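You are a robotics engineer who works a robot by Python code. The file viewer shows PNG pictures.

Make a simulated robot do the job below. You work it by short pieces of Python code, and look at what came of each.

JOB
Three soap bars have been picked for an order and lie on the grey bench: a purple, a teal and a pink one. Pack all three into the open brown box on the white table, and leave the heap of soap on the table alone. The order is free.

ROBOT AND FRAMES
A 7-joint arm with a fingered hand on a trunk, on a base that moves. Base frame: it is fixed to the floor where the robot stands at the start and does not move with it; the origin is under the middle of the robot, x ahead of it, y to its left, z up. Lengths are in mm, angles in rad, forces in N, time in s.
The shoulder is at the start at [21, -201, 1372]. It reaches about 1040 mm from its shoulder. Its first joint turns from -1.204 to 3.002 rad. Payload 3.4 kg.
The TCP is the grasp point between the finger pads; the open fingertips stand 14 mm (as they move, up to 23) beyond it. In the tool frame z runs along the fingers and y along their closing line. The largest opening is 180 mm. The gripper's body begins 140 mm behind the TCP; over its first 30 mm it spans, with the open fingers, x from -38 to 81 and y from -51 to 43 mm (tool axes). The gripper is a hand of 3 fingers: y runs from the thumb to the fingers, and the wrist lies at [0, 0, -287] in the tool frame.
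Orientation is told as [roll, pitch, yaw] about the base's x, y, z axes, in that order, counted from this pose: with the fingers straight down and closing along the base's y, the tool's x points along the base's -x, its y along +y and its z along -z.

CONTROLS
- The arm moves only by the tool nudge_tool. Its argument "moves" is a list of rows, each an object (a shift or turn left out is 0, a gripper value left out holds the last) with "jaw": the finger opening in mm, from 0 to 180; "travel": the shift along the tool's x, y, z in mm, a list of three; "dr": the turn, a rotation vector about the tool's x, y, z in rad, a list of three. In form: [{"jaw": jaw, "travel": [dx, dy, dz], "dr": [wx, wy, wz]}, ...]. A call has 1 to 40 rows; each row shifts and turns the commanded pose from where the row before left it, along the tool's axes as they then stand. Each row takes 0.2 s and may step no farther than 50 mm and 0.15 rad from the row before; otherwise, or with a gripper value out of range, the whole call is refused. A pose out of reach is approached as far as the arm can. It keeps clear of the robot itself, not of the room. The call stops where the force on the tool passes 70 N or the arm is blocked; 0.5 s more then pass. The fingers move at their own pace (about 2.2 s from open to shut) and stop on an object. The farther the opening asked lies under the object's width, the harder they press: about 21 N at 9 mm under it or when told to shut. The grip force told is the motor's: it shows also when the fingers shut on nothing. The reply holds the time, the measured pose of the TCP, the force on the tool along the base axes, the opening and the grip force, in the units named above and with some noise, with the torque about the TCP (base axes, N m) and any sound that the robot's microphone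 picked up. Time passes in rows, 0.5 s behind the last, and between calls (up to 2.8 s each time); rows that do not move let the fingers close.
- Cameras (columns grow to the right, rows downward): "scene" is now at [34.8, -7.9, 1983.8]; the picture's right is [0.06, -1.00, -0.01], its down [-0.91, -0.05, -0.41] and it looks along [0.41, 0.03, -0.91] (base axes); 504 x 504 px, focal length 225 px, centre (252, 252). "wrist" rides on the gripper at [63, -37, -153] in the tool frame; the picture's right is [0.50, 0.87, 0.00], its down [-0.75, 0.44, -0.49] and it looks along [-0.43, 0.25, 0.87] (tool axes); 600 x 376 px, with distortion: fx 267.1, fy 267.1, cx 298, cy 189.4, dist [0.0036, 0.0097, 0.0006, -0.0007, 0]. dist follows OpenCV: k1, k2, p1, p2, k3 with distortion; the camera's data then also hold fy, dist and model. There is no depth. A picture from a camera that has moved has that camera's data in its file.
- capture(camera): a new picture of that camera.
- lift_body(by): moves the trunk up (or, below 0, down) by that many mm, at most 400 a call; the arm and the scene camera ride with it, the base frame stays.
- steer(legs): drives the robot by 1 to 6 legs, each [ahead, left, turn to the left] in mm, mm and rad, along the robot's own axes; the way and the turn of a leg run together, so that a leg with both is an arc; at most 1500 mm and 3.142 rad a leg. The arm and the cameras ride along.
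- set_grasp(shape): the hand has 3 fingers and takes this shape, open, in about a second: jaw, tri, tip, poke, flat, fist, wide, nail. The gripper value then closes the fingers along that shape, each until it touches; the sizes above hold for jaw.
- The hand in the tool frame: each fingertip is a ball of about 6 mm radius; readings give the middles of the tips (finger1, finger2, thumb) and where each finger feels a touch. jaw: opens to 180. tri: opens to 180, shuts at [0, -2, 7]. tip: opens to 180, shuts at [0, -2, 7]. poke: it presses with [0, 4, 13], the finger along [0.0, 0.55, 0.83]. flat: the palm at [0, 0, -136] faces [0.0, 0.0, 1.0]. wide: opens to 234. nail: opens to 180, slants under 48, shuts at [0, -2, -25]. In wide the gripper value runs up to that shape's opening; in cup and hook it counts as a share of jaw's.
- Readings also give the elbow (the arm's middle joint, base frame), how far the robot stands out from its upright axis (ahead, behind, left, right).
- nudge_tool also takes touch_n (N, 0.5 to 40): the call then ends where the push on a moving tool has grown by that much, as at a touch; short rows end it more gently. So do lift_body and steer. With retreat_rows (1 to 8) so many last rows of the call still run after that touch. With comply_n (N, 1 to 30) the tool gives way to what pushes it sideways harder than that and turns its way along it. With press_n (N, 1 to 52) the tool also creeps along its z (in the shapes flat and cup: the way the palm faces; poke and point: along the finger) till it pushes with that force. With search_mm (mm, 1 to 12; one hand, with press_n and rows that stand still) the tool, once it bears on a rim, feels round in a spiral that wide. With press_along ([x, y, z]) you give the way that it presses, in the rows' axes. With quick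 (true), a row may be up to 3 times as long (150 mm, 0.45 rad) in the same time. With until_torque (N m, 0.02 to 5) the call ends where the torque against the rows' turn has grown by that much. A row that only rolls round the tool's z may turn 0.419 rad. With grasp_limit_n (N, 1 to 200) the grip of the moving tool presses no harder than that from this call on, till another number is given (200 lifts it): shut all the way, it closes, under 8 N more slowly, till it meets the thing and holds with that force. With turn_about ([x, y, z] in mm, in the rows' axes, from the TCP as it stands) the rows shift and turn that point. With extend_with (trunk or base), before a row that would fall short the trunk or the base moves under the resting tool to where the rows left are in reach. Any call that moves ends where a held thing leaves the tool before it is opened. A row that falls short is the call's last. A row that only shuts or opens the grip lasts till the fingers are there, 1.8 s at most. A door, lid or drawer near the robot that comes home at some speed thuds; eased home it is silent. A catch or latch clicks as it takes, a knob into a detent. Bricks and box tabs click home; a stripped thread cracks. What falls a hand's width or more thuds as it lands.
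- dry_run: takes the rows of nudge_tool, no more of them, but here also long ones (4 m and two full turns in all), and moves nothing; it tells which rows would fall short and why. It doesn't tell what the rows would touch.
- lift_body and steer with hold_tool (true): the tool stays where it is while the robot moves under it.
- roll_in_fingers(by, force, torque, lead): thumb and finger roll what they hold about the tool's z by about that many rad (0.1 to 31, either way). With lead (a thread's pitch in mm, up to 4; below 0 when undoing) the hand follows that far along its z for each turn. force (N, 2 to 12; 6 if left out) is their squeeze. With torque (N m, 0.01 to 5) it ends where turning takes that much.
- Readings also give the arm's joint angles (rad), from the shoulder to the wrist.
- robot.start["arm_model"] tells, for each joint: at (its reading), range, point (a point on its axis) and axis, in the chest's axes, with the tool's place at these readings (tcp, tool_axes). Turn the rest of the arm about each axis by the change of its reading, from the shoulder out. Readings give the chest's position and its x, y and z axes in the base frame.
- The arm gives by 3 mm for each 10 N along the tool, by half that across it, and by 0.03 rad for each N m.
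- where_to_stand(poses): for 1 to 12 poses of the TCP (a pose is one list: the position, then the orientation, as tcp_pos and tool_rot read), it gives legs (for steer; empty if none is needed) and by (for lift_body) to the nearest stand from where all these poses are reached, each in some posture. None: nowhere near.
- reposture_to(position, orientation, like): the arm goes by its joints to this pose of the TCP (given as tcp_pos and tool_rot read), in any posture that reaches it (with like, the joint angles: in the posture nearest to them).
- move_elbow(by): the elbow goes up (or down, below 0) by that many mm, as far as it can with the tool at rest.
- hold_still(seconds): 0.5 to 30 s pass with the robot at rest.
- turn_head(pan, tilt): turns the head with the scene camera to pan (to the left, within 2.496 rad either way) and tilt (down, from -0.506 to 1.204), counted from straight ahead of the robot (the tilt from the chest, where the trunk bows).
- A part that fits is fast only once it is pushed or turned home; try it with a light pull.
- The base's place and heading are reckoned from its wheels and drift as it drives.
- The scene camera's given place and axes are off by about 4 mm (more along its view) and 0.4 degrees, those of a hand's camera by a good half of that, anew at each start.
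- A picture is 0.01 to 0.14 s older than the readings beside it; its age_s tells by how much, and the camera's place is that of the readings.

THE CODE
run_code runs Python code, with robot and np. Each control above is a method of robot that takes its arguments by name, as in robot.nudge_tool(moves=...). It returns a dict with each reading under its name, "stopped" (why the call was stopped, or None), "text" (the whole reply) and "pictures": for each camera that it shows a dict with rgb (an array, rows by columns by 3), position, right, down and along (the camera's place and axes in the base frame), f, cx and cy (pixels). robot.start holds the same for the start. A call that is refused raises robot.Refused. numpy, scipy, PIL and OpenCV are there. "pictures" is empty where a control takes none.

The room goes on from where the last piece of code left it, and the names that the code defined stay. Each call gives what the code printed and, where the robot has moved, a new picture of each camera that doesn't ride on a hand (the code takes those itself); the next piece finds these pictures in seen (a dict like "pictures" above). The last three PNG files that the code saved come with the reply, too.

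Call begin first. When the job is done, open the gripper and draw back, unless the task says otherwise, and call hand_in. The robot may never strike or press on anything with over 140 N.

Request:
begin()

```text
The code runs in /workdir/runs/start0.
t: 0.0
tcp_pos: [333.2, -362.4, 1269.7]
tool_rot: [0.001, 0.001, -0.001]
contact_force: [-0.2, -0.8, 0.0]
moment: [0.02, 0.01, -0.02]
opening: 179.7
gripper_force: 0.2
shape: jaw
fingertips: [[82.9, 48.3, 6.6], [-83.1, 47.5, 7.2], [0.1, -96.1, 7.4]]
joint angles: [-0.045, 1.841, 0.398, 2.03, -1.173, 1.751, 2.126]
elbow: [56.6, -569.7, 1484.8]
trunk travel left (down, up): [-478.0, 65.0]
robot x, y, heading: [-3.1, -2.2, -0.002]
stands out: [425.0, 256.0, 235.0, 657.0]
chest position: [2.2, -7.5, 1371.5]
chest axes: [[1.0, 0.0, -0.0036], [0.0, 1.0, 0.0057], [0.0036, -0.0057, 1.0]]
head pan, tilt: [0.058, 1.148]
at 0 s; pictures: scene
```

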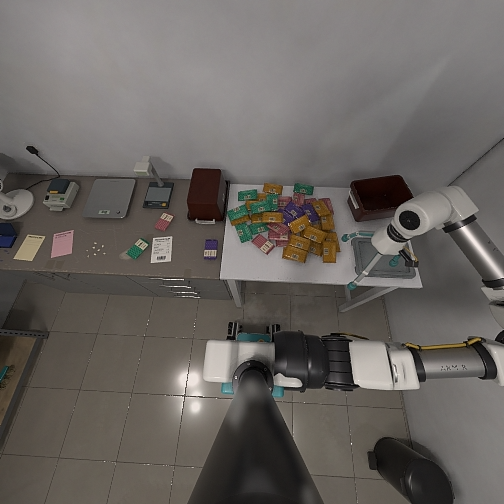

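```python
from PIL import Image
import cv2, json
print(robot.start.keys())
print(robot.start['arm_model'])
p=robot.start['pictures']['scene']
print({k:v for k,v in p.items() if k!='rgb'})
def save(rgb,name,s=1,box=None):
    im=Image.fromarray(np.asarray(rgb).astype(np.uint8))
    if box: im=im.crop(box)
    im=im.resize((int(im.width*s),int(im.height*s)),Image.BICUBIC)
    im.save(name)
save(p['rgb'],'a.png',5,(100,140,300,300))
save(p['rgb'],'b.png',5,(280,140,480,330))
r=robot.capture(camera='wrist')
print(r.keys())
w=r['pictures']['wrist']
print({k:v for k,v in w.items() if k!='rgb'})
save(w['rgb'],'c.png',2)
```

```text
dict_keys(['stopped', 'text', 't', 'tcp_pos', 'tool_rot', 'contact_force', 'moment', 'opening', 'gripper_force', 'shape', 'fingertips', 'joint angles', 'elbow', 'trunk travel left (down, up)', 'robot x, y, heading', 'stands out', 'chest position', 'chest axes', 'head pan, tilt', 'pictures', 'arm_model'])
{'at': [-0.04538, 1.84062, 0.39794, 2.02929, -1.17251, 1.75126, 2.12529], 'range': [[-1.15192, 2.96706], [-0.40143, 2.56563], [-2.56563, 2.56563], [0.03491, 2.51327], [-2.86234, 2.86234], [-2.00713, 2.00713], [-3.00197, 3.00197]], 'point': [[18.1, -118.2, 1.3], [18.1, -193.1, 1.7], [19.5, -304.2, 33.1], [52.7, -560.0, 117.0], [161.4, -527.1, 149.6], [328.2, -345.0, 191.8], [328.3, -345.5, 136.8]], 'axis': [[0.0, -1.0, 0.0057], [-0.999, 0.0003, 0.0441], [0.0117, -0.9623, 0.2718], [-0.3479, 0.2509, 0.9033], [0.8354, 0.5203, 0.1772], [-0.5271, 0.8497, -0.0097], [0.0032, -0.0094, -1.0]], 'slides': [False, False, False, False, False, False, False], 'tcp': [329.1, -347.7, -95.4], 'tool_axes': [[-1.0, -0.0008, -0.0032], [-0.0008, 1.0, -0.0094], [0.0032, -0.0094, -1.0]]}
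{'position': array([  34.8,   -7.9, 1983.8]), 'right': array([ 0.0577, -0.9983, -0.0058]), 'down': array([-0.9109, -0.0502, -0.4095]), 'along': array([ 0.4085,  0.0289, -0.9123]), 'f': 224.8, 'cx': 252.0, 'cy': 252.0, 'age_s': 0.108}
dict_keys(['stopped', 'text', 'taken', 'pictures'])
{'position': array([ 268.8, -398.5, 1422. ]), 'right': array([-0.4994,  0.8663,  0.003 ]), 'down': array([0.7548, 0.4334, 0.4923]), 'along': array([ 0.4253,  0.2481, -0.8704]), 'f': 267.1, 'cx': 298.0, 'cy': 189.4, 'fy': 267.1, 'dist': array([ 0.0036,  0.0097,  0.0006, -0.0007,  0.    ]), 'model': 'radial', 'age_s': 0.123}
at 0 s; pictures: a.png, b.png, c.png
```

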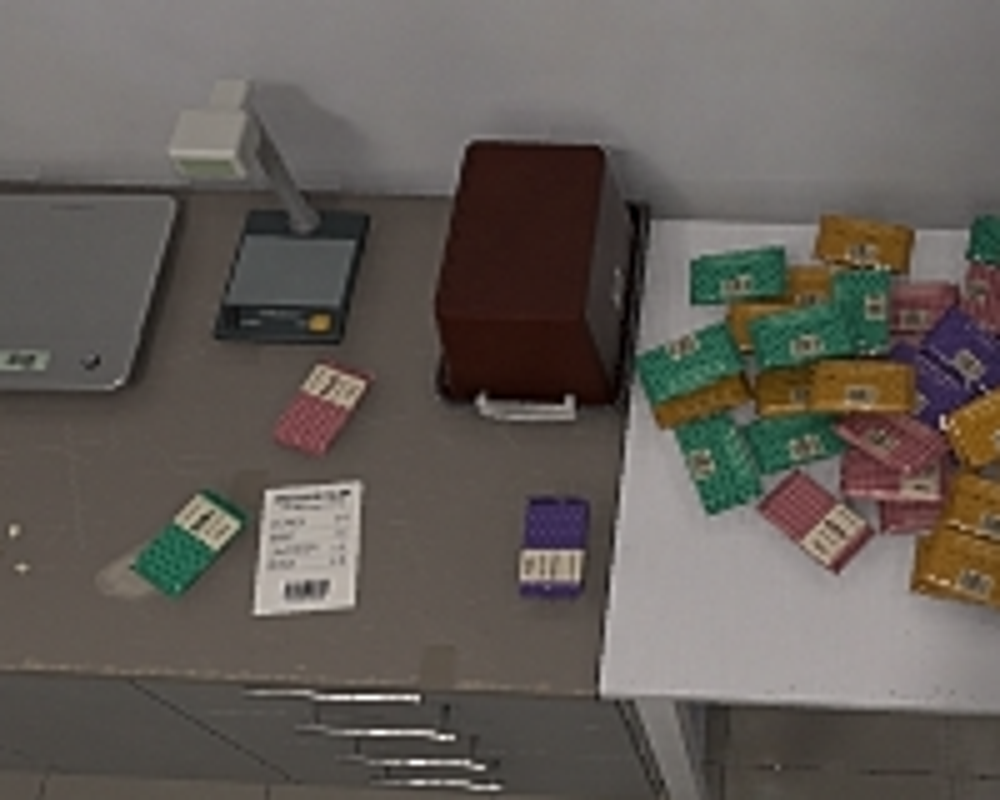

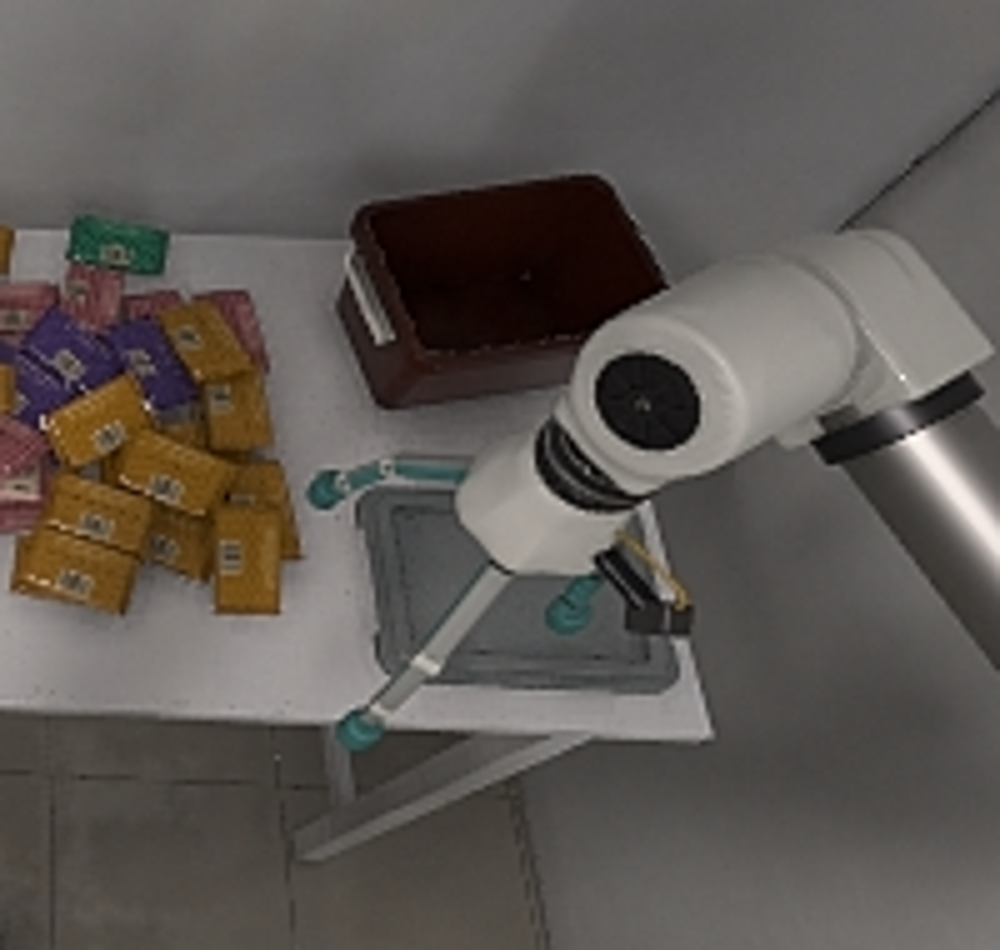

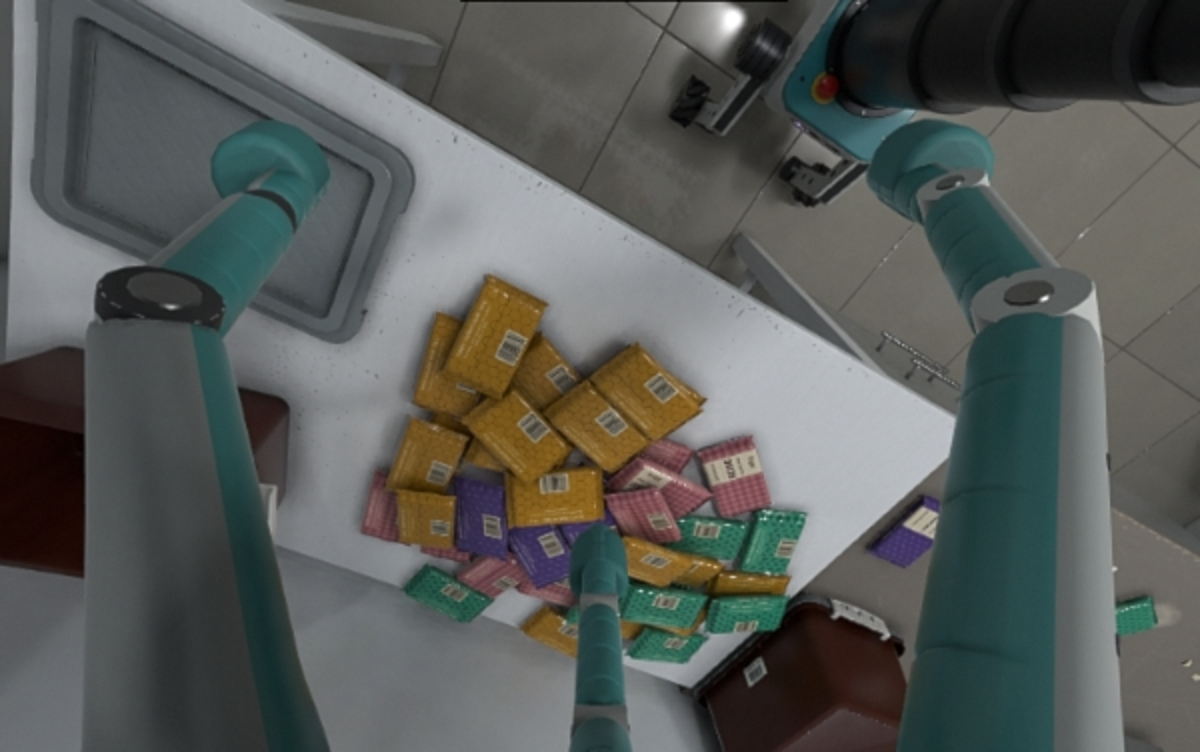

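```python
from scipy.spatial.transform import Rotation as Rot
np.set_printoptions(precision=1,suppress=True)
def ray(p,u,v):
    if 'dist' in p:
        K=np.array([[p['f'],0,p['cx']],[0,p['fy'],p['cy']],[0,0,1.]])
        x,y=cv2.undistortPoints(np.array([[[u,v]]],float),K,np.array(p['dist'],float))[0,0]
    else:
        x,y=(u-p['cx'])/p['f'],(v-p['cy'])/p['f']
    d=np.array(p['along'])+x*np.array(p['right'])+y*np.array(p['down'])
    return np.array(p['position'],float),d/np.linalg.norm(d)
def onz(p,u,v,z):
    o,d=ray(p,u,v); return o+d*(z-o[2])/d[2]
def tri(*obs):
    A=np.zeros((3,3));b=np.zeros(3);R=[]
    for p,u,v in obs:
        o,d=ray(p,u,v);M=np.eye(3)-np.outer(d,d);A+=M;b+=M@o;R.append((o,M))
    X=np.linalg.solve(A,b)
    return X,[round(float(np.linalg.norm(M@(X-o))),1) for o,M in R]
def proj(p,X):
    d=np.array(X,float)-p['position'];z=d@p['along'];x=d@p['right']/z;y=d@p['down']/z
    if 'dist' in p:
        k1,k2,p1,p2,k3=p['dist'];r2=x*x+y*y;f=1+k1*r2+k2*r2*r2
        x,y=x*f+2*p1*x*y+p2*(r2+2*x*x),y*f+p1*(r2+2*y*y)+2*p2*x*y
    return np.array([p['cx']+p['f']*x,p['cy']+p['f']*y])
s0=p;w0=w
print('barcode',tri((s0,326,251),(w0,255.5,173.5)))
print('purple',tri((s0,210.7,249.5),(w0,455,265)))
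print('pink heap',tri((s0,263.3,244.5),(w0,367,238)))
print('green',tri((s0,303.8,189),(w0,224,296.5)))
for z in (850,880):
  print(z)
  for n,uv in dict(purple=(210.7,249.5),pink=(165,221.5),teal=(138,248.5),tabFL=(220.2,279),tabFR=(422.4,288),tabBL=(230,184),boxb=(356.5,221.5),wall=(200,179)).items():
    print(n,onz(s0,*uv,z))
```

```text
barcode (array([ 526.8, -352.5,  929.9]), [5.9, 5.9])
purple (array([526.4, 250. , 884.3]), [2.9, 2.9])
pink heap (array([561.7, -31.1, 902.9]), [3.9, 3.9])
green (array([ 949.5, -258.7,  897.4]), [5.5, 5.5])
850
purple [545.  258.3 850. ]
pink [711.2 552.1 850. ]
teal [528.8 665.  850. ]
tabFL [378.2 185.8 850. ]
tabFR [ 388.4 -857.3  850. ]
tabBL [1011.1  196.1  850. ]
boxb [ 772.1 -573.   850. ]
wall [1041.8  394.5  850. ]
880
purple [531.5 251.2 880. ]
pink [693.3 537.3 880. ]
teal [515.7 647.2 880. ]
tabFL [369.1 180.6 880. ]
tabFR [ 379.1 -834.8  880. ]
tabBL [985.2 190.7 880. ]
boxb [ 752.6 -558.1  880. ]
wall [1015.1  383.9  880. ]
at 0 s; pictures: none, as the robot has not moved
```

```python
R0=np.diag([-1.,1,-1])
def Rof(rpy): return Rot.from_euler('xyz',rpy).as_matrix()@R0
def rpyof(R): return Rot.from_matrix(R@R0).as_euler('xyz')
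last=robot.start
def show(r,keys=('t','stopped','tcp_pos','tool_rot','contact_force','opening','gripper_force','fingertips','joint angles','elbow','robot x, y, heading','stands out')):
    global last
    if 'tcp_pos' in r: last=r
    for k in keys:
        if k in r: print(k,':',r[k] if not isinstance(r[k],np.ndarray) else r[k].tolist())
    return r
def rows_to(pos,rpy=None,step=30,astep=0.1,jaw=None,frm=None):
    P=np.array(last['tcp_pos'],float);R=Rof(last['tool_rot'])
    if frm is not None: P,R=np.array(frm[0],float),Rof(frm[1])
    R1=R if rpy is None else Rof(rpy)
    d=np.array(pos,float)-P; rv=Rot.from_matrix(R.T@R1).as_rotvec()
    n=int(max(1,np.ceil(np.linalg.norm(d)/step),np.ceil(np.linalg.norm(rv)/astep)))
    rows=[]
    for i in range(n):
        Ri=R@Rot.from_rotvec(rv*i/n).as_matrix()
        row=dict(travel=(Ri.T@d/n).tolist(),dr=(rv/n).tolist())
        if jaw is not None: row['jaw']=jaw
        rows.append(row)
    return rows
def go(pos,rpy=None,step=30,astep=0.1,jaw=None,**kw):
    r=robot.nudge_tool(moves=rows_to(pos,rpy,step,astep,jaw),**kw)
    return show(r)
def cap(c='wrist'): return robot.capture(camera=c)['pictures'][c]
print('right wall floor',onz(s0,385,296,0),onz(s0,409,400,0),onz(s0,425,470,0))
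r=robot.steer(legs=[[0,620,0]]);print(r['text']);last=r
w1=cap();s1=cap('scene');save(w1['rgb'],'c.png',2);save(s1['rgb'],'a.png',5,(170,140,370,300))
```

```text
right wall floor [  561.4 -1146.4     0. ] [ -217.6 -1181.1     0. ] [ -615.1 -1197.8     0. ]
t: 3.4
tcp_pos: [333.2, 242.4, 1269.1]
tool_rot: [0.003, 0.002, 0.008]
contact_force: [0.3, 0.2, -0.2]
moment: [-0.06, 0.0, 0.04]
opening: 179.7
gripper_force: 0.0
shape: jaw
fingertips: [[82.9, 48.3, 6.6], [-83.1, 47.5, 7.2], [0.1, -96.1, 7.4]]
joint angles: [-0.04, 1.827, 0.393, 2.025, -1.18, 1.759, 2.117]
elbow: [54.1, 31.8, 1483.8]
trunk travel left (down, up): [-478.0, 65.0]
robot x, y, heading: [-2.5, 604.5, 0.005]
stands out: [426.0, 257.0, 247.0, 655.0]
chest position: [0.3, 598.3, 1372.5]
chest axes: [[1.0, 0.0073, -0.0036], [-0.0073, 1.0, 0.0033], [0.0036, -0.0033, 1.0]]
head pan, tilt: [0.058, 1.148]
at 3 s; pictures: scene, c.png, a.png
```

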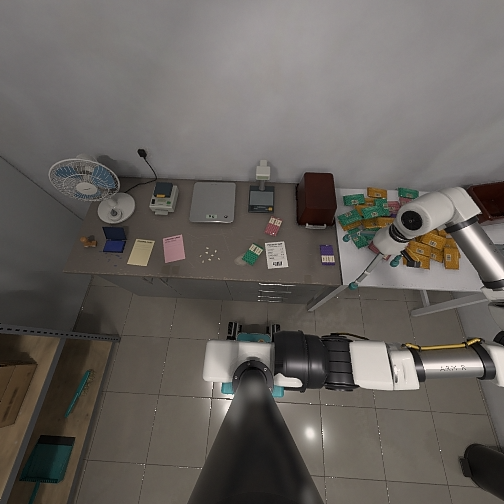

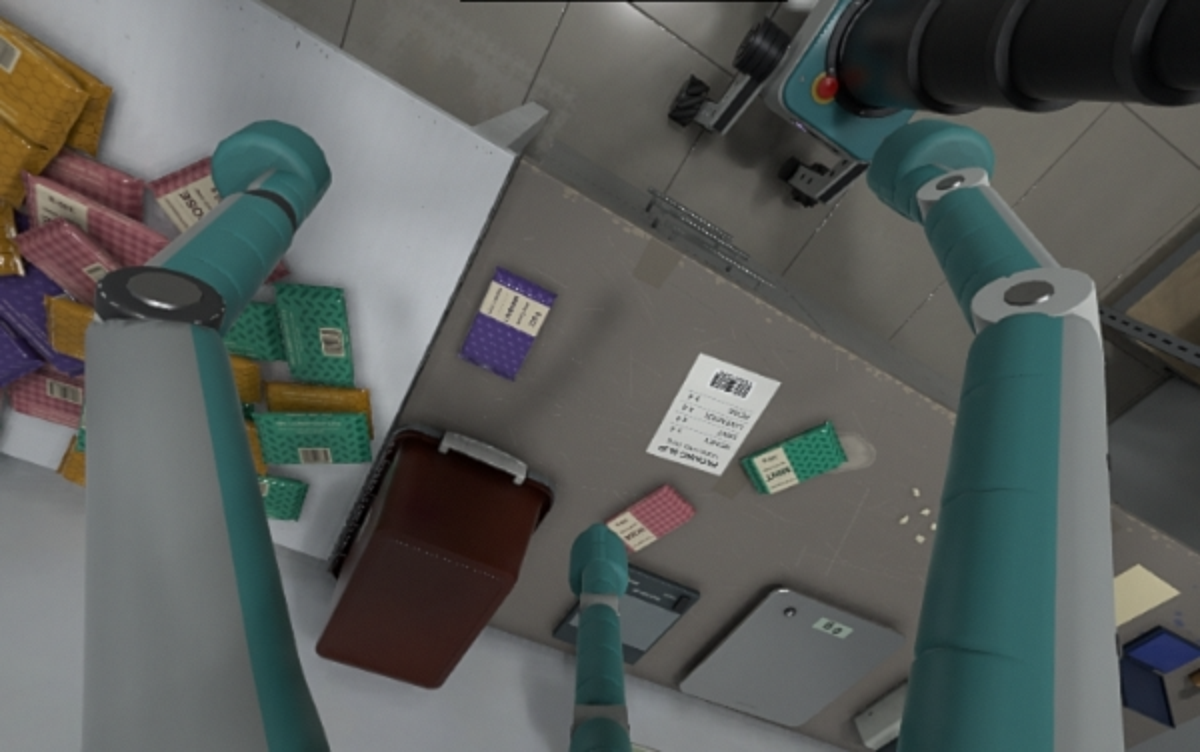

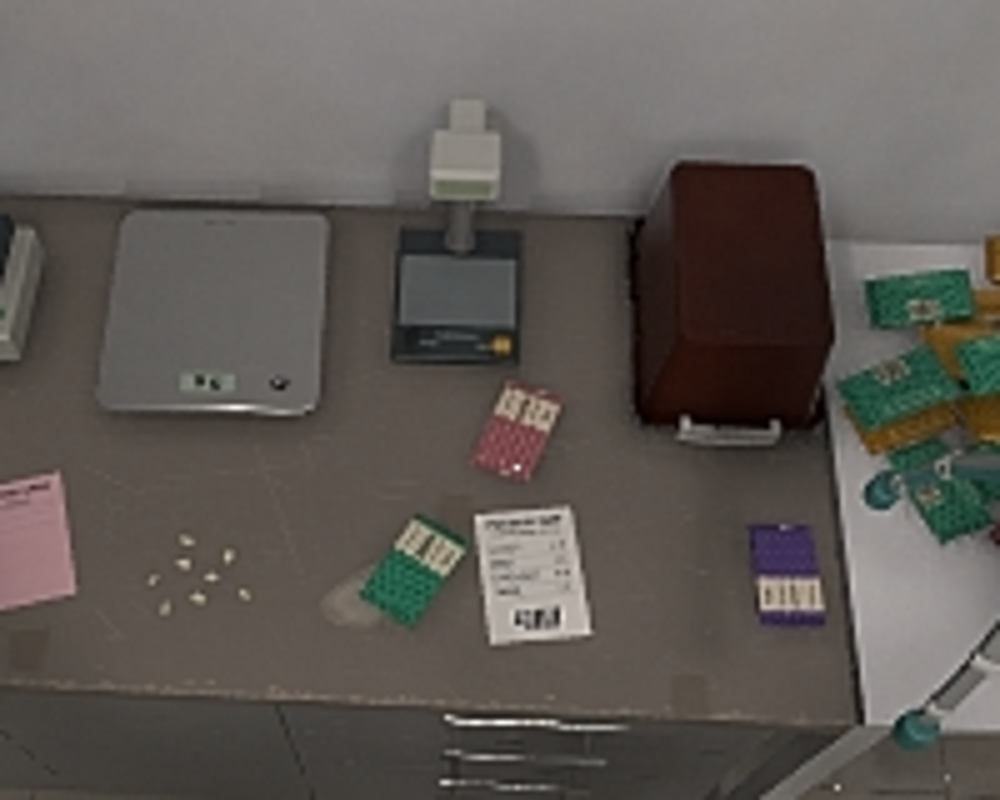

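```python
go([470,330,1120],[0,0,0])
w2=cap();save(w2['rgb'],'c.png',2)
for j in (140,110,90,70):
    r=robot.nudge_tool(moves=[dict(jaw=j)]*2);print(j,r['opening'],r['fingertips'])
last=r
w3=cap();save(w3['rgb'],'d.png',2)
```

```text
t : 6.4
stopped : None
tcp_pos : [468.9, 332.1, 1123.6]
tool_rot : [0.0, 0.003, -0.001]
contact_force : [0.7, -0.1, 0.1]
opening : 179.7
gripper_force : 0.0
fingertips : [[82.9, 48.3, 6.6], [-83.1, 47.5, 7.2], [0.1, -96.1, 7.4]]
joint angles : [-0.723, 2.285, 0.51, 1.838, -1.126, 1.138, 2.175]
elbow : [219.7, 123.3, 1550.4]
robot x, y, heading : [-2.5, 604.4, 0.005]
stands out : [565.0, 257.0, 247.0, 576.0]
140 140.5 [[65.1, 37.8, 7.8], [-66.4, 39.1, 8.1], [0.3, -77.0, 6.6]]
110 110.6 [[54.4, 31.1, 7.5], [-53.2, 29.8, 6.5], [0.5, -61.6, 7.1]]
90 89.2 [[43.9, 24.3, 8.3], [-44.0, 24.9, 6.8], [0.0, -52.0, 7.2]]
70 69.1 [[34.5, 21.2, 7.0], [-35.4, 21.1, 6.4], [0.4, -41.5, 6.6]]
at 12 s; pictures: scene, c.png, d.png
```

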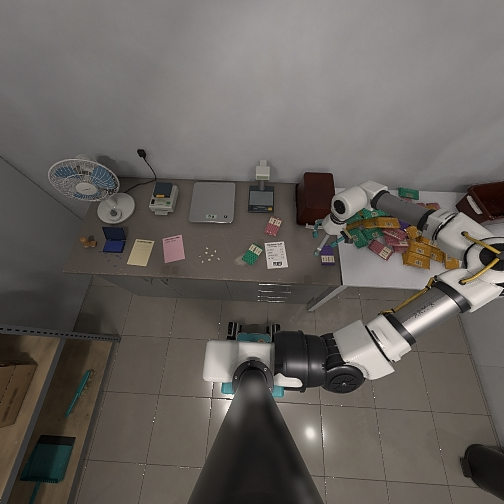

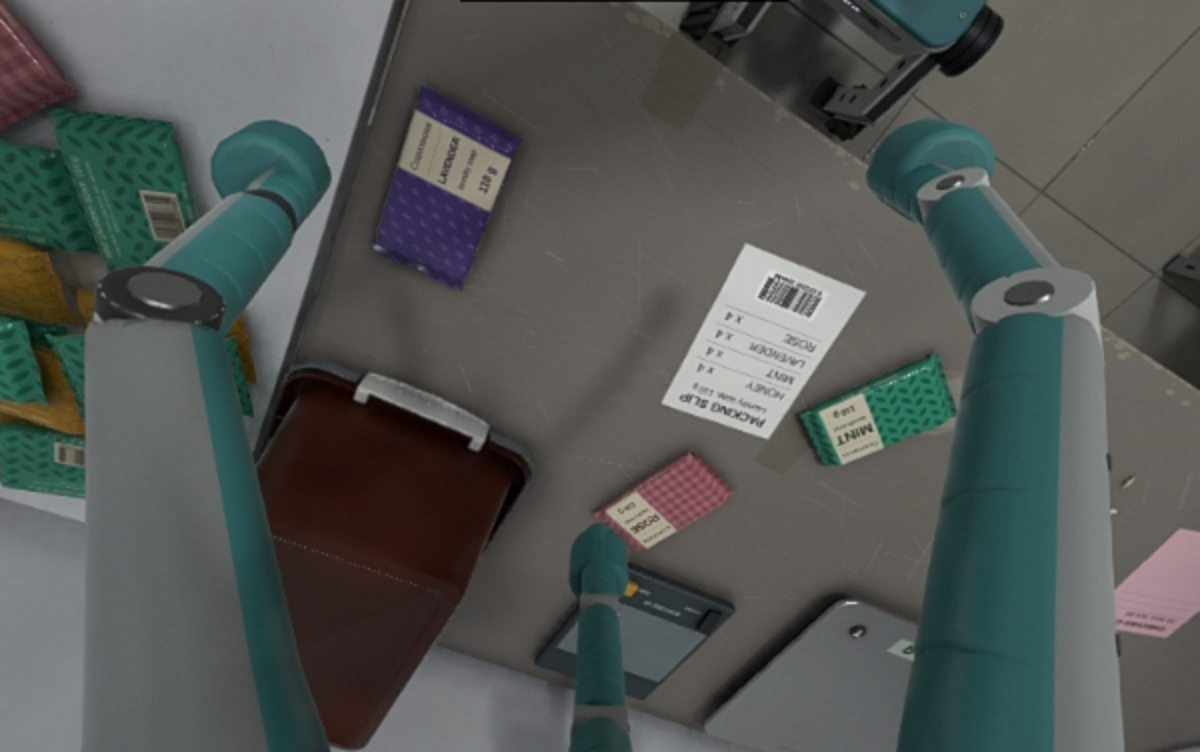

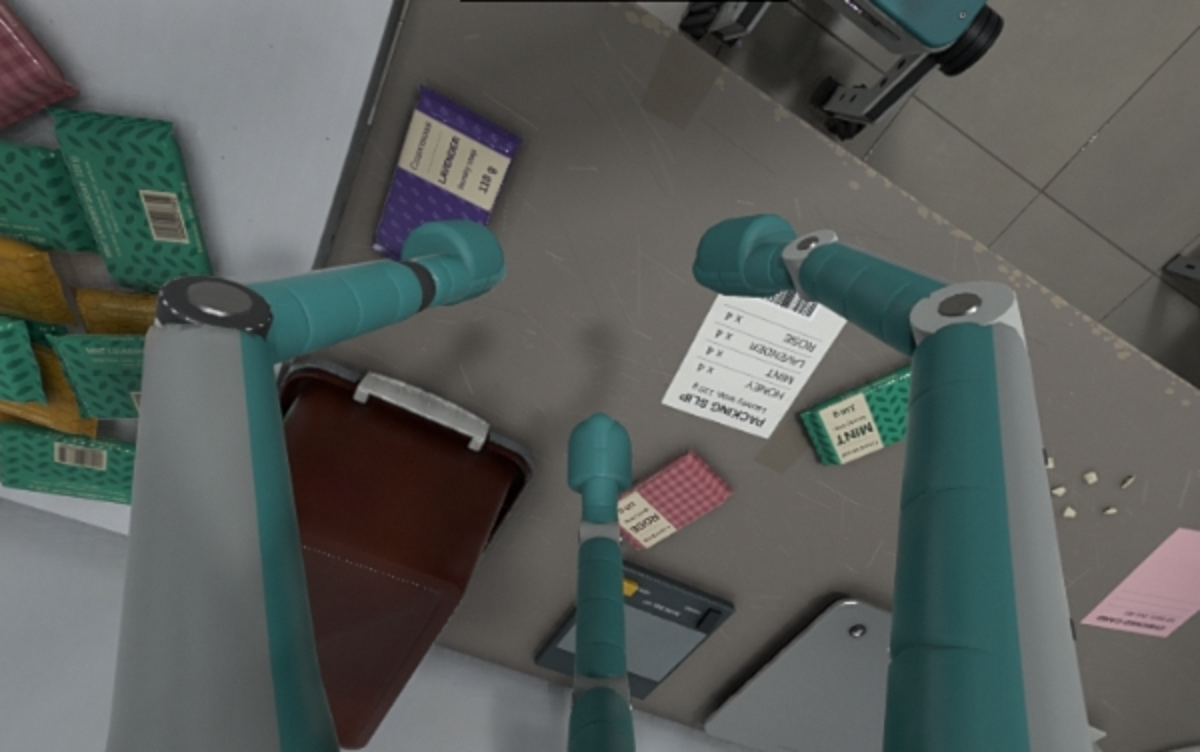

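```python
def T2(a,b,n): 
    X,e=tri((w1,a[0]/2,a[1]/2),(w2,b[0]/2,b[1]/2));print(n,X,e);return X
T2((701,353),(747,243),'slip');T2((781,382),(866,291),'slip');T2((720,476),(768,438),'slip');T2((646,451),(662,404),'slip')
pc=[T2(a,b,'purple') for a,b in (((498,266),(422,86)),((557,294),(522,138)),((513,380),(461,290)),((460,352),(373,248)))]
tc=[T2(a,b,'teal') for a,b in (((830,420),(936,352)),((847,461),(958,415)),((761,494),(824,466)),((739,460),(798,414)))]
kc=[T2(a,b,'pink') for a,b in (((668,483),(692,451)),((696,513),(733,491)),((634,552),(640,551)))]
for c in (pc,tc): print([round(np.linalg.norm(c[i]-c[i-1])) for i in range(4)],np.mean(c,0))
save(w2['rgb'],'a.png',6,(170,30,290,160));save(w1['rgb'],'b.png',8,(210,120,300,200))
```

```text
slip [440.7 443.4 885.9] [0.2, 0.2]
slip [424.7 545.7 885.4] [0.2, 0.2]
slip [567.7 563.  893.4] [0.1, 0.1]
slip [595.2 472.3 870.7] [0.5, 0.5]
purple [462.5 203.7 893.5] [0.7, 0.7]
purple [458.8 270.1 891.5] [0.1, 0.1]
purple [577.8 276.4 887.1] [0.2, 0.2]
purple [578.6 208.8 885.1] [2.4, 2.4]
teal [434.7 628.3 889.6] [0.6, 0.6]
teal [466.4 679.2 901. ] [0.8, 0.8]
teal [571.8 636.8 881.3] [0.2, 0.2]
teal [533.9 566.4 896.6] [0.4, 0.4]
pink [623.  524.2 873.8] [0.1, 0.1]
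pink [619.8 558.7 913.6] [0.5, 0.5]
pink [1255.   916.7  306.5] [0.4, 0.4]
[116, 67, 119, 68] [519.4 239.7 889.3]
[117, 61, 115, 81] [501.7 627.7 892.1]
at 12 s; pictures: a.png, b.png
```

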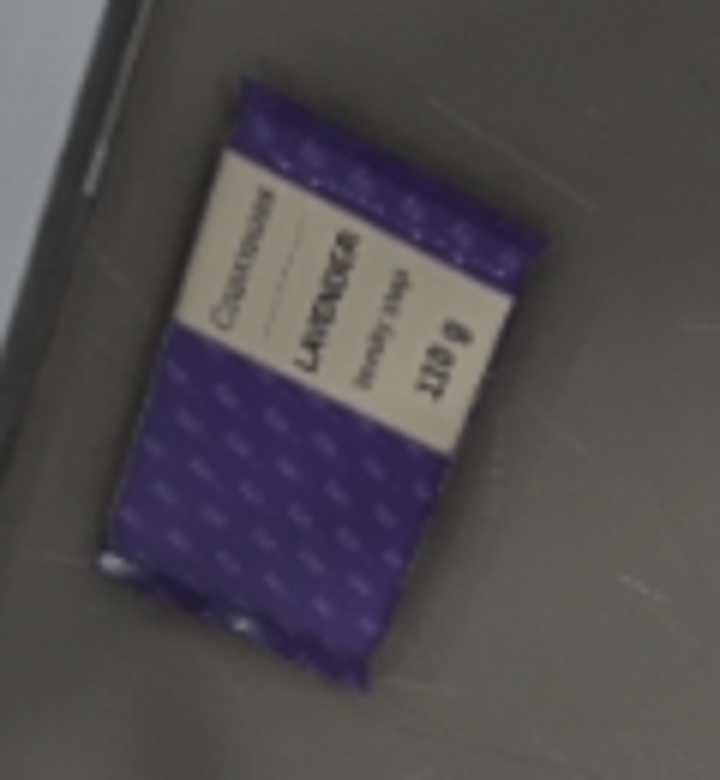

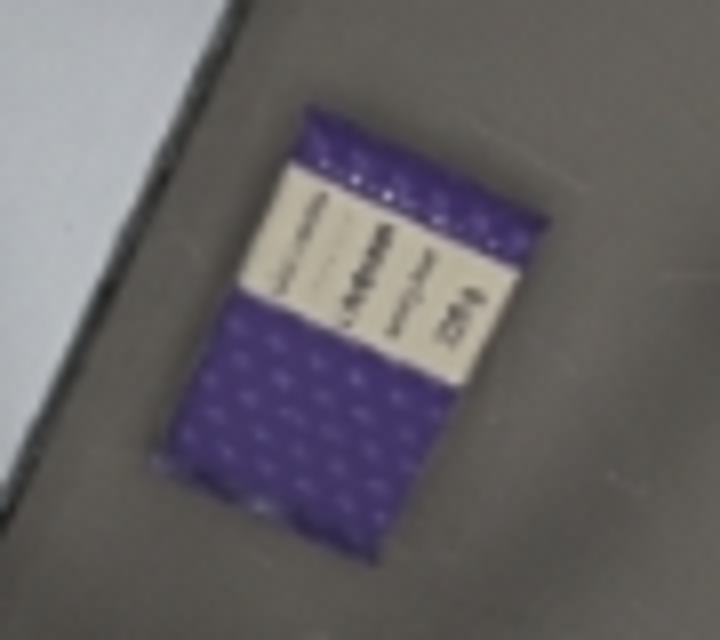

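```python
go([470,200,1020],[0,0,0],jaw=150)
w4=cap();save(w4['rgb'],'a.png',2)
go([500,300,1020],[0,0,0])
w5=cap();save(w5['rgb'],'b.png',2)
```

```text
t : 13.6
stopped : None
tcp_pos : [470.5, 199.3, 1015.7]
tool_rot : [0.001, 0.003, 0.001]
contact_force : [-0.7, -0.5, 0.8]
opening : 150.7
gripper_force : 0.0
fingertips : [[70.8, 39.8, 7.7], [-69.7, 40.0, 7.0], [0.0, -80.8, 7.5]]
joint angles : [-0.829, 2.077, 0.365, 1.686, -1.257, 1.033, 1.904]
elbow : [185.1, 68.7, 1480.4]
robot x, y, heading : [-2.5, 604.5, 0.005]
stands out : [557.0, 257.0, 247.0, 620.0]
t : 14.9
stopped : None
tcp_pos : [497.9, 301.1, 1021.7]
tool_rot : [-0.003, -0.001, -0.001]
contact_force : [0.0, -0.2, 1.7]
opening : 150.7
gripper_force : 0.1
fingertips : [[70.8, 39.8, 7.7], [-69.7, 40.0, 7.0], [0.0, -80.8, 7.5]]
joint angles : [-0.941, 2.302, 0.476, 1.714, -1.19, 0.963, 2.107]
elbow : [253.0, 128.0, 1507.6]
robot x, y, heading : [-2.4, 604.4, 0.005]
stands out : [591.0, 257.0, 247.0, 569.0]
at 15 s; pictures: scene, a.png, b.png
```

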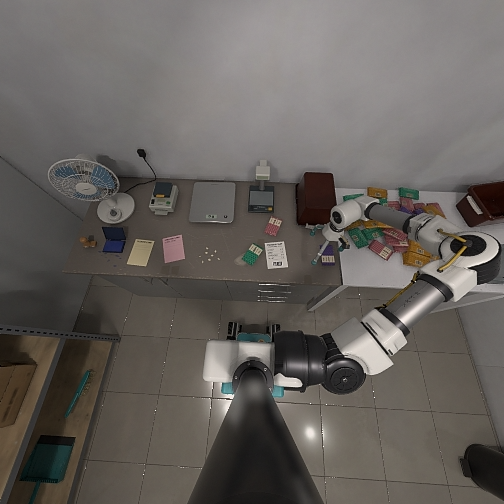

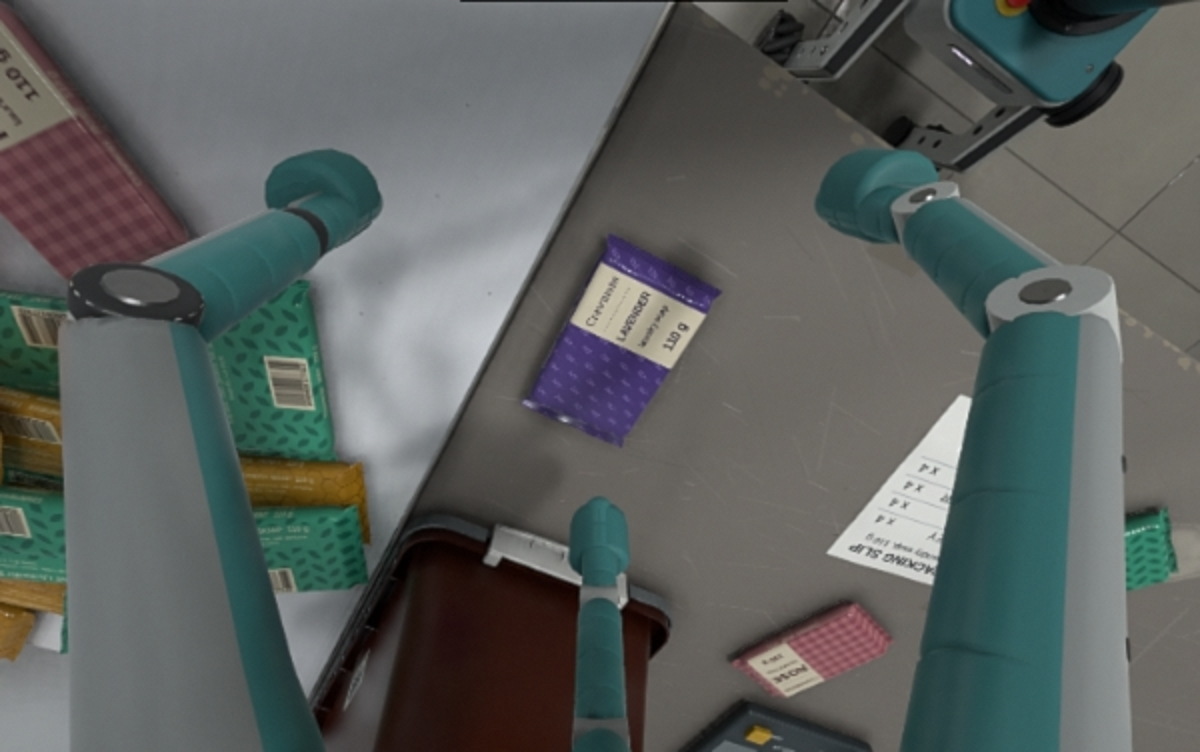

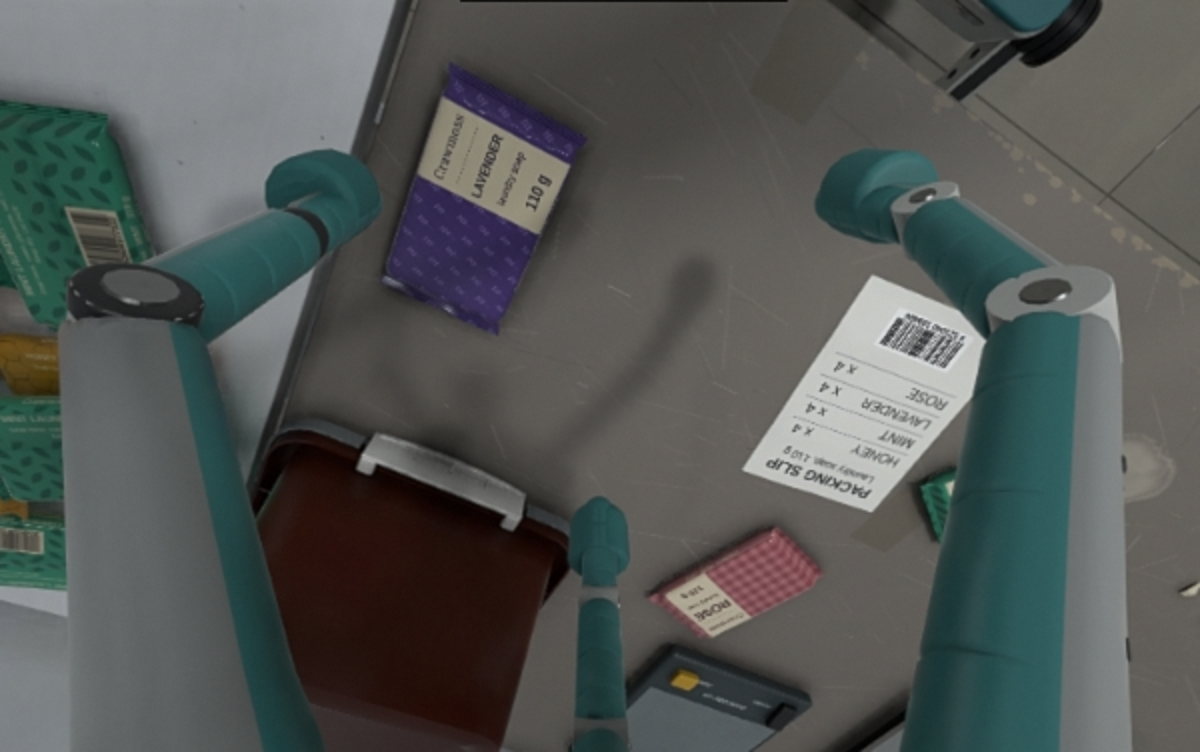

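```python
def TT(n,*o):
    X,e=tri(*[(p,u/2,v/2) for p,u,v in o]);print(n,X,e);return X
pc=[TT('fin',(w4,*a),(w5,*b),(w2,*c)) for a,b,c in (((611,235),(451,63),(421,85)),((721,291),(587,137),(523,139)),((622,447),(498,335),(462,290)),((523,403),(382,281),(372,248)))]
lc=[TT('label',(w4,*a),(w5,*b),(w2,*c)) for a,b,c in (((602,262),(443,97),(416,110)),((706,313),(571,165),(511,158)),((671,369),(540,235),(489,211)),((570,321),(416,174),(398,167)))]
TT('slip',(w4,827,553),(w5,743,470),(w2,662,404));TT('slip',(w4,963,394),(w5,873,275),(w2,747,243));TT('slip',(w5,872,512),(w2,768,438))
print([round(np.linalg.norm(pc[i]-pc[i-1])) for i in range(4)],np.mean(pc,0))
print(w4['position'],w5['position'],w2['position'])
w5b=cap();print(w5b['position']);save(w5b['rgb'],'b.png',6,(170,20,310,180))
```

```text
fin [463.9 203.5 894.5] [1.1, 1.0, 1.5]
fin [460.2 271.6 892.3] [1.5, 0.9, 1.4]
fin [574.9 277.9 896.4] [1.1, 1.3, 1.5]
fin [578.5 209.5 893.7] [0.8, 1.2, 1.3]
label [477.9 206.2 897.3] [0.9, 0.8, 1.2]
label [474.1 270.4 896.6] [1.2, 1.4, 1.8]
label [511.5 272.2 899.5] [1.3, 1.7, 1.7]
label [515.6 207.6 897.7] [0.6, 0.6, 0.9]
slip [589.5 467.3 884.8] [1.1, 1.3, 1.0]
slip [441.9 444.2 886. ] [0.7, 1.2, 1.3]
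slip [567.7 561.3 895.6] [1.0, 1.0]
[115, 68, 115, 69] [519.4 240.6 894.2]
[ 408.6  161.1 1169.8] [ 434.7  264.5 1174.3] [ 405.7  293.9 1275.6]
[ 434.7  264.5 1174.3]
at 15 s; pictures: b.png
```

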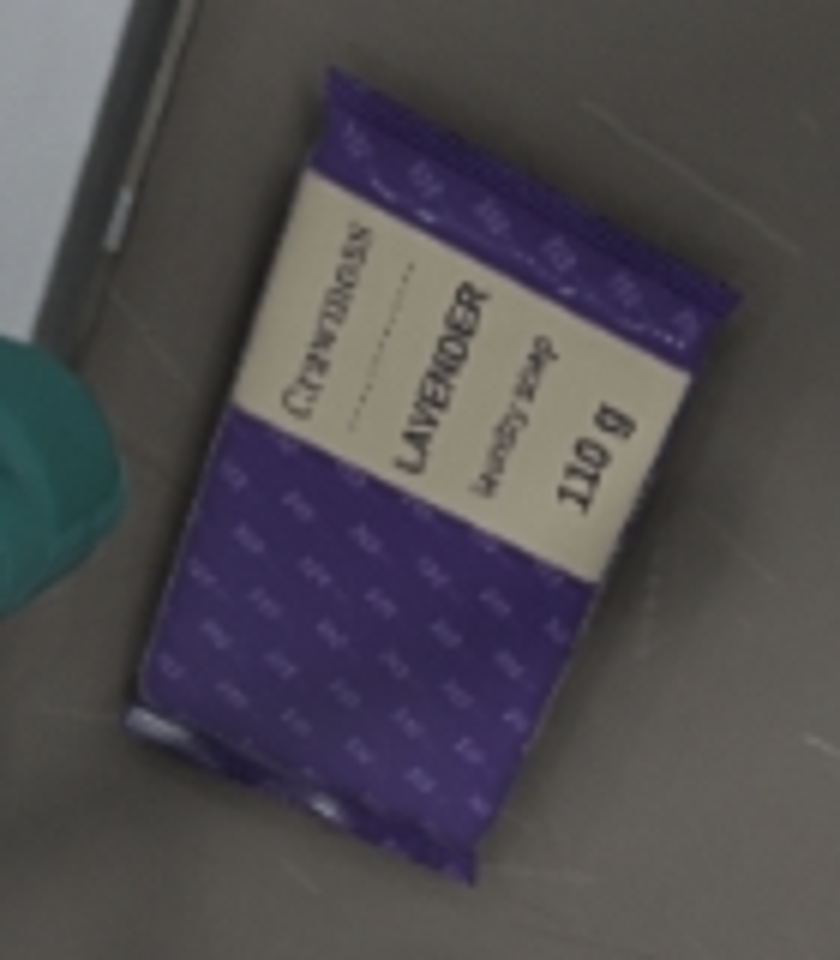

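```python
def ortho(p,z,x0,x1,y0,y1,s=4):
    xs=np.arange(x1,x0,-1/s);ys=np.arange(y1,y0,-1/s)
    X,Y=np.meshgrid(xs,ys,indexing='ij')
    d=np.stack([X,Y,np.full_like(X,z)],-1)-p['position']
    zz=d@p['along'];x=d@p['right']/zz;y=d@p['down']/zz
    if 'dist' in p:
        k1,k2,p1,p2,k3=p['dist'];r2=x*x+y*y;f=1+k1*r2+k2*r2*r2
        x,y=x*f+2*p1*x*y+p2*(r2+2*x*x),y*f+p1*(r2+2*y*y)+2*p2*x*y
    im=cv2.remap(np.ascontiguousarray(p['rgb']).astype(np.uint8),(p['cx']+p['f']*x-0.5).astype(np.float32),(p['cy']+p['f']*y-0.5).astype(np.float32),cv2.INTER_CUBIC)
    g=20 if s>=3 else 50
    for xv in range(int(np.ceil(x0/g)*g),int(x1),g):
        v=int((x1-xv)*s);cv2.line(im,(0,v),(12,v),(255,255,0),1);cv2.putText(im,str(xv),(14,v+4),0,0.4,(255,255,0),1)
    for yv in range(int(np.ceil(y0/g)*g),int(y1),g):
        u=int((y1-yv)*s);cv2.line(im,(u,0),(u,12),(255,255,0),1);cv2.putText(im,str(yv),(u-12,24),0,0.4,(255,255,0),1)
    return im
save(np.hstack([ortho(q,884,400,640,140,320,3) for q in (w4,w5)]),'a.png')
print(TT('speck',(w4,467,104),(w2,1,1)) if False else '')
print(TT('speck',(w4,489,293),(w5,181,162)))
print(TT('speck',(w4,467,104),(w5,181,162)))
```

```text
speck [503.2 163.4 991. ] [17.6, 17.6]
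[503.2 163.4 991. ]
speck [ 456.9  171.3 1059.2] [43.6, 43.6]
[ 456.9  171.3 1059.2]
at 15 s; pictures: a.png
```

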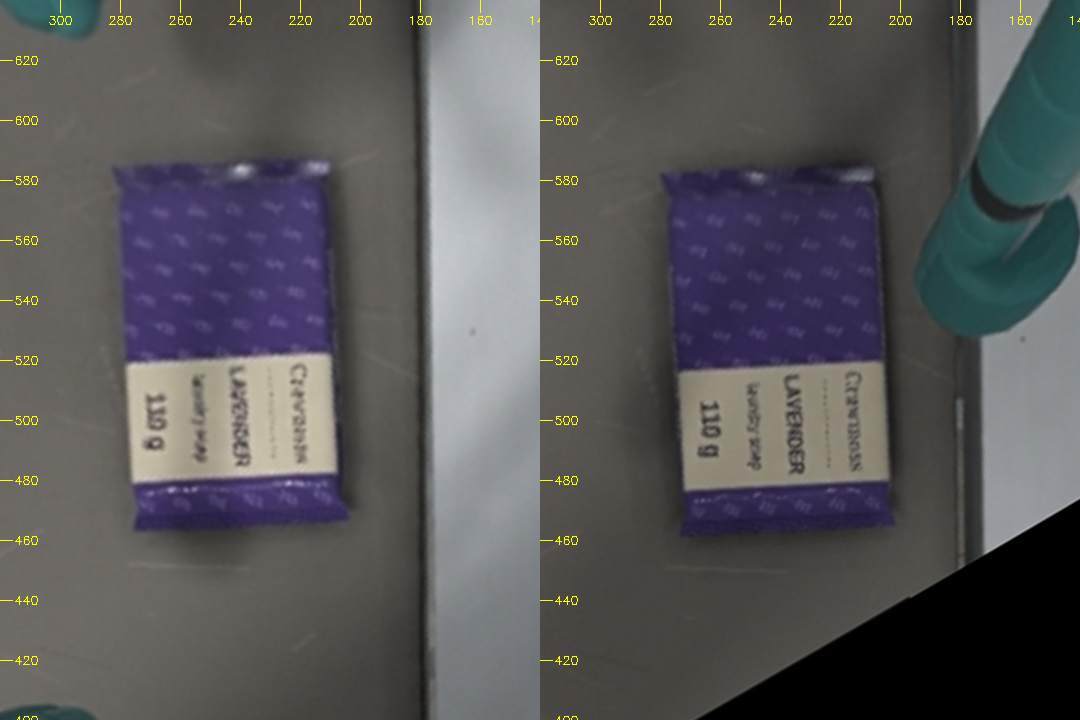

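```python
def settle(pos,rpy,n=1):
    for i in range(n):
        r=robot.nudge_tool(moves=rows_to(pos,rpy)+[{}]);show(r,('t','stopped','tcp_pos','tool_rot','contact_force'))
    return r
go([518.6,255.6,960],[0,0,0.054],jaw=112)
show(robot.hold_still(seconds=0.5))
settle([518.6,255.6,935],[0,0,0.054])
def tips(r=None):
    r=r or last
    return np.array(r['tcp_pos'])+np.array(r['fingertips'])@Rof(r['tool_rot']).T
def mark(p,pts,s=2,col=(255,0,0)):
    im=cv2.resize(np.ascontiguousarray(p['rgb']).astype(np.uint8),None,fx=s,fy=s,interpolation=cv2.INTER_CUBIC)
    for X in pts:
        u,v=proj(p,X)*s;cv2.circle(im,(int(u),int(v)),4,col,1)
    return im
w6=cap();T=tips();print(T)
Tg=T.copy();Tg[:,2]=890
save(mark(w6,list(T)+list(Tg)+pc),'a.png')
```

```text
t : 16.1
stopped : None
tcp_pos : [519.5, 254.7, 961.1]
tool_rot : [0.003, 0.0, 0.055]
contact_force : [-0.4, -1.0, 0.2]
opening : 110.0
gripper_force : 0.0
fingertips : [[51.3, 30.8, 8.9], [-50.8, 29.8, 8.1], [0.5, -61.7, 8.3]]
joint angles : [-1.089, 2.292, 0.45, 1.555, -1.152, 0.869, 1.894]
elbow : [268.0, 123.7, 1470.8]
robot x, y, heading : [-2.4, 604.5, 0.005]
stands out : [601.0, 257.0, 247.0, 571.0]
t : 16.6
stopped : None
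tcp_pos : [520.3, 254.7, 960.7]
tool_rot : [0.003, -0.001, 0.055]
contact_force : [-0.2, 0.6, 0.6]
opening : 112.1
gripper_force : 0.0
fingertips : [[54.0, 30.3, 6.7], [-54.6, 31.1, 7.7], [0.4, -62.1, 7.2]]
joint angles : [-1.091, 2.29, 0.449, 1.555, -1.154, 0.867, 1.892]
elbow : [268.0, 123.7, 1470.8]
robot x, y, heading : [-2.5, 604.5, 0.005]
stands out : [601.0, 257.0, 247.0, 571.0]
t : 17.4
stopped : None
tcp_pos : [518.3, 253.4, 936.2]
tool_rot : [0.003, -0.001, 0.055]
contact_force : [0.1, 0.8, -0.2]
[[462.7 280.7 929.5]
 [571.1 287.5 928.6]
 [521.3 191.4 928.8]]
at 17 s; pictures: scene, a.png
```

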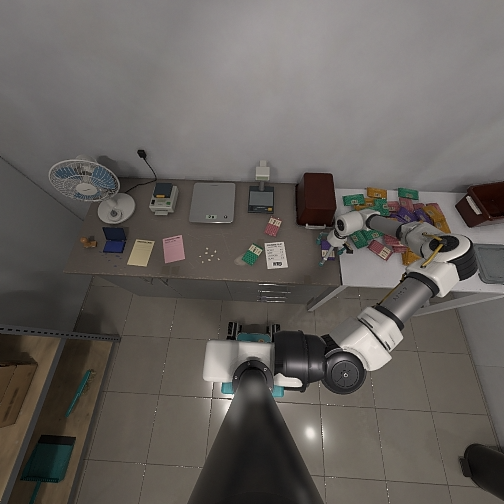

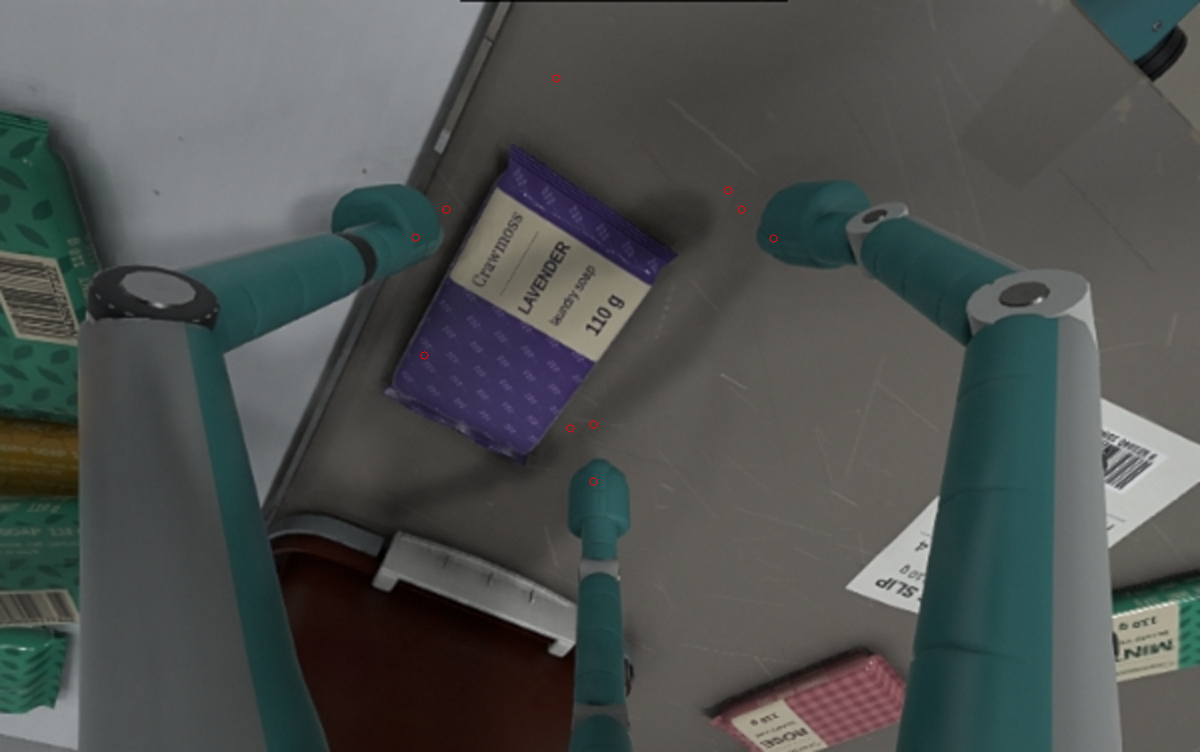

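```python
show(robot.hold_still(seconds=1.0),('t','tcp_pos','tool_rot','contact_force'));print(last['text'])
w7=cap()
save(np.hstack([ortho(q,894,420,660,160,320,3) for q in (w5,w6,w7)]),'a.png')
s2=cap('scene');save(np.hstack([s1['rgb'][180:290,230:360],s2['rgb'][180:290,230:360]]),'b.png',5)
```

```text
t : 18.7
tcp_pos : [518.6, 253.3, 936.0]
tool_rot : [0.003, -0.001, 0.055]
contact_force : [1.3, -0.3, 0.0]
t: 18.7
tcp_pos: [518.6, 253.3, 936.0]
tool_rot: [0.003, -0.001, 0.055]
contact_force: [1.3, -0.3, 0.0]
mean force: [-0.17, -0.01, -0.04]
moment: [0.0, -0.01, 0.03]
opening: 112.1
gripper_force: 0.0
shape: jaw
fingertips: [[54.0, 30.3, 6.7], [-54.6, 31.1, 7.7], [0.4, -62.1, 7.2]]
joint angles: [-1.143, 2.304, 0.445, 1.538, -1.154, 0.819, 1.89]
elbow: [278.0, 124.8, 1457.3]
trunk travel left (down, up): [-478.0, 65.0]
robot x, y, heading: [-2.5, 604.4, 0.005]
stands out: [600.0, 257.0, 247.0, 567.0]
chest position: [0.9, 595.1, 1375.2]
chest axes: [[1.0, 0.0073, -0.0049], [-0.0072, 1.0, 0.0052], [0.005, -0.0052, 1.0]]
head pan, tilt: [0.058, 1.148]
at 19 s; pictures: scene, a.png, b.png
```

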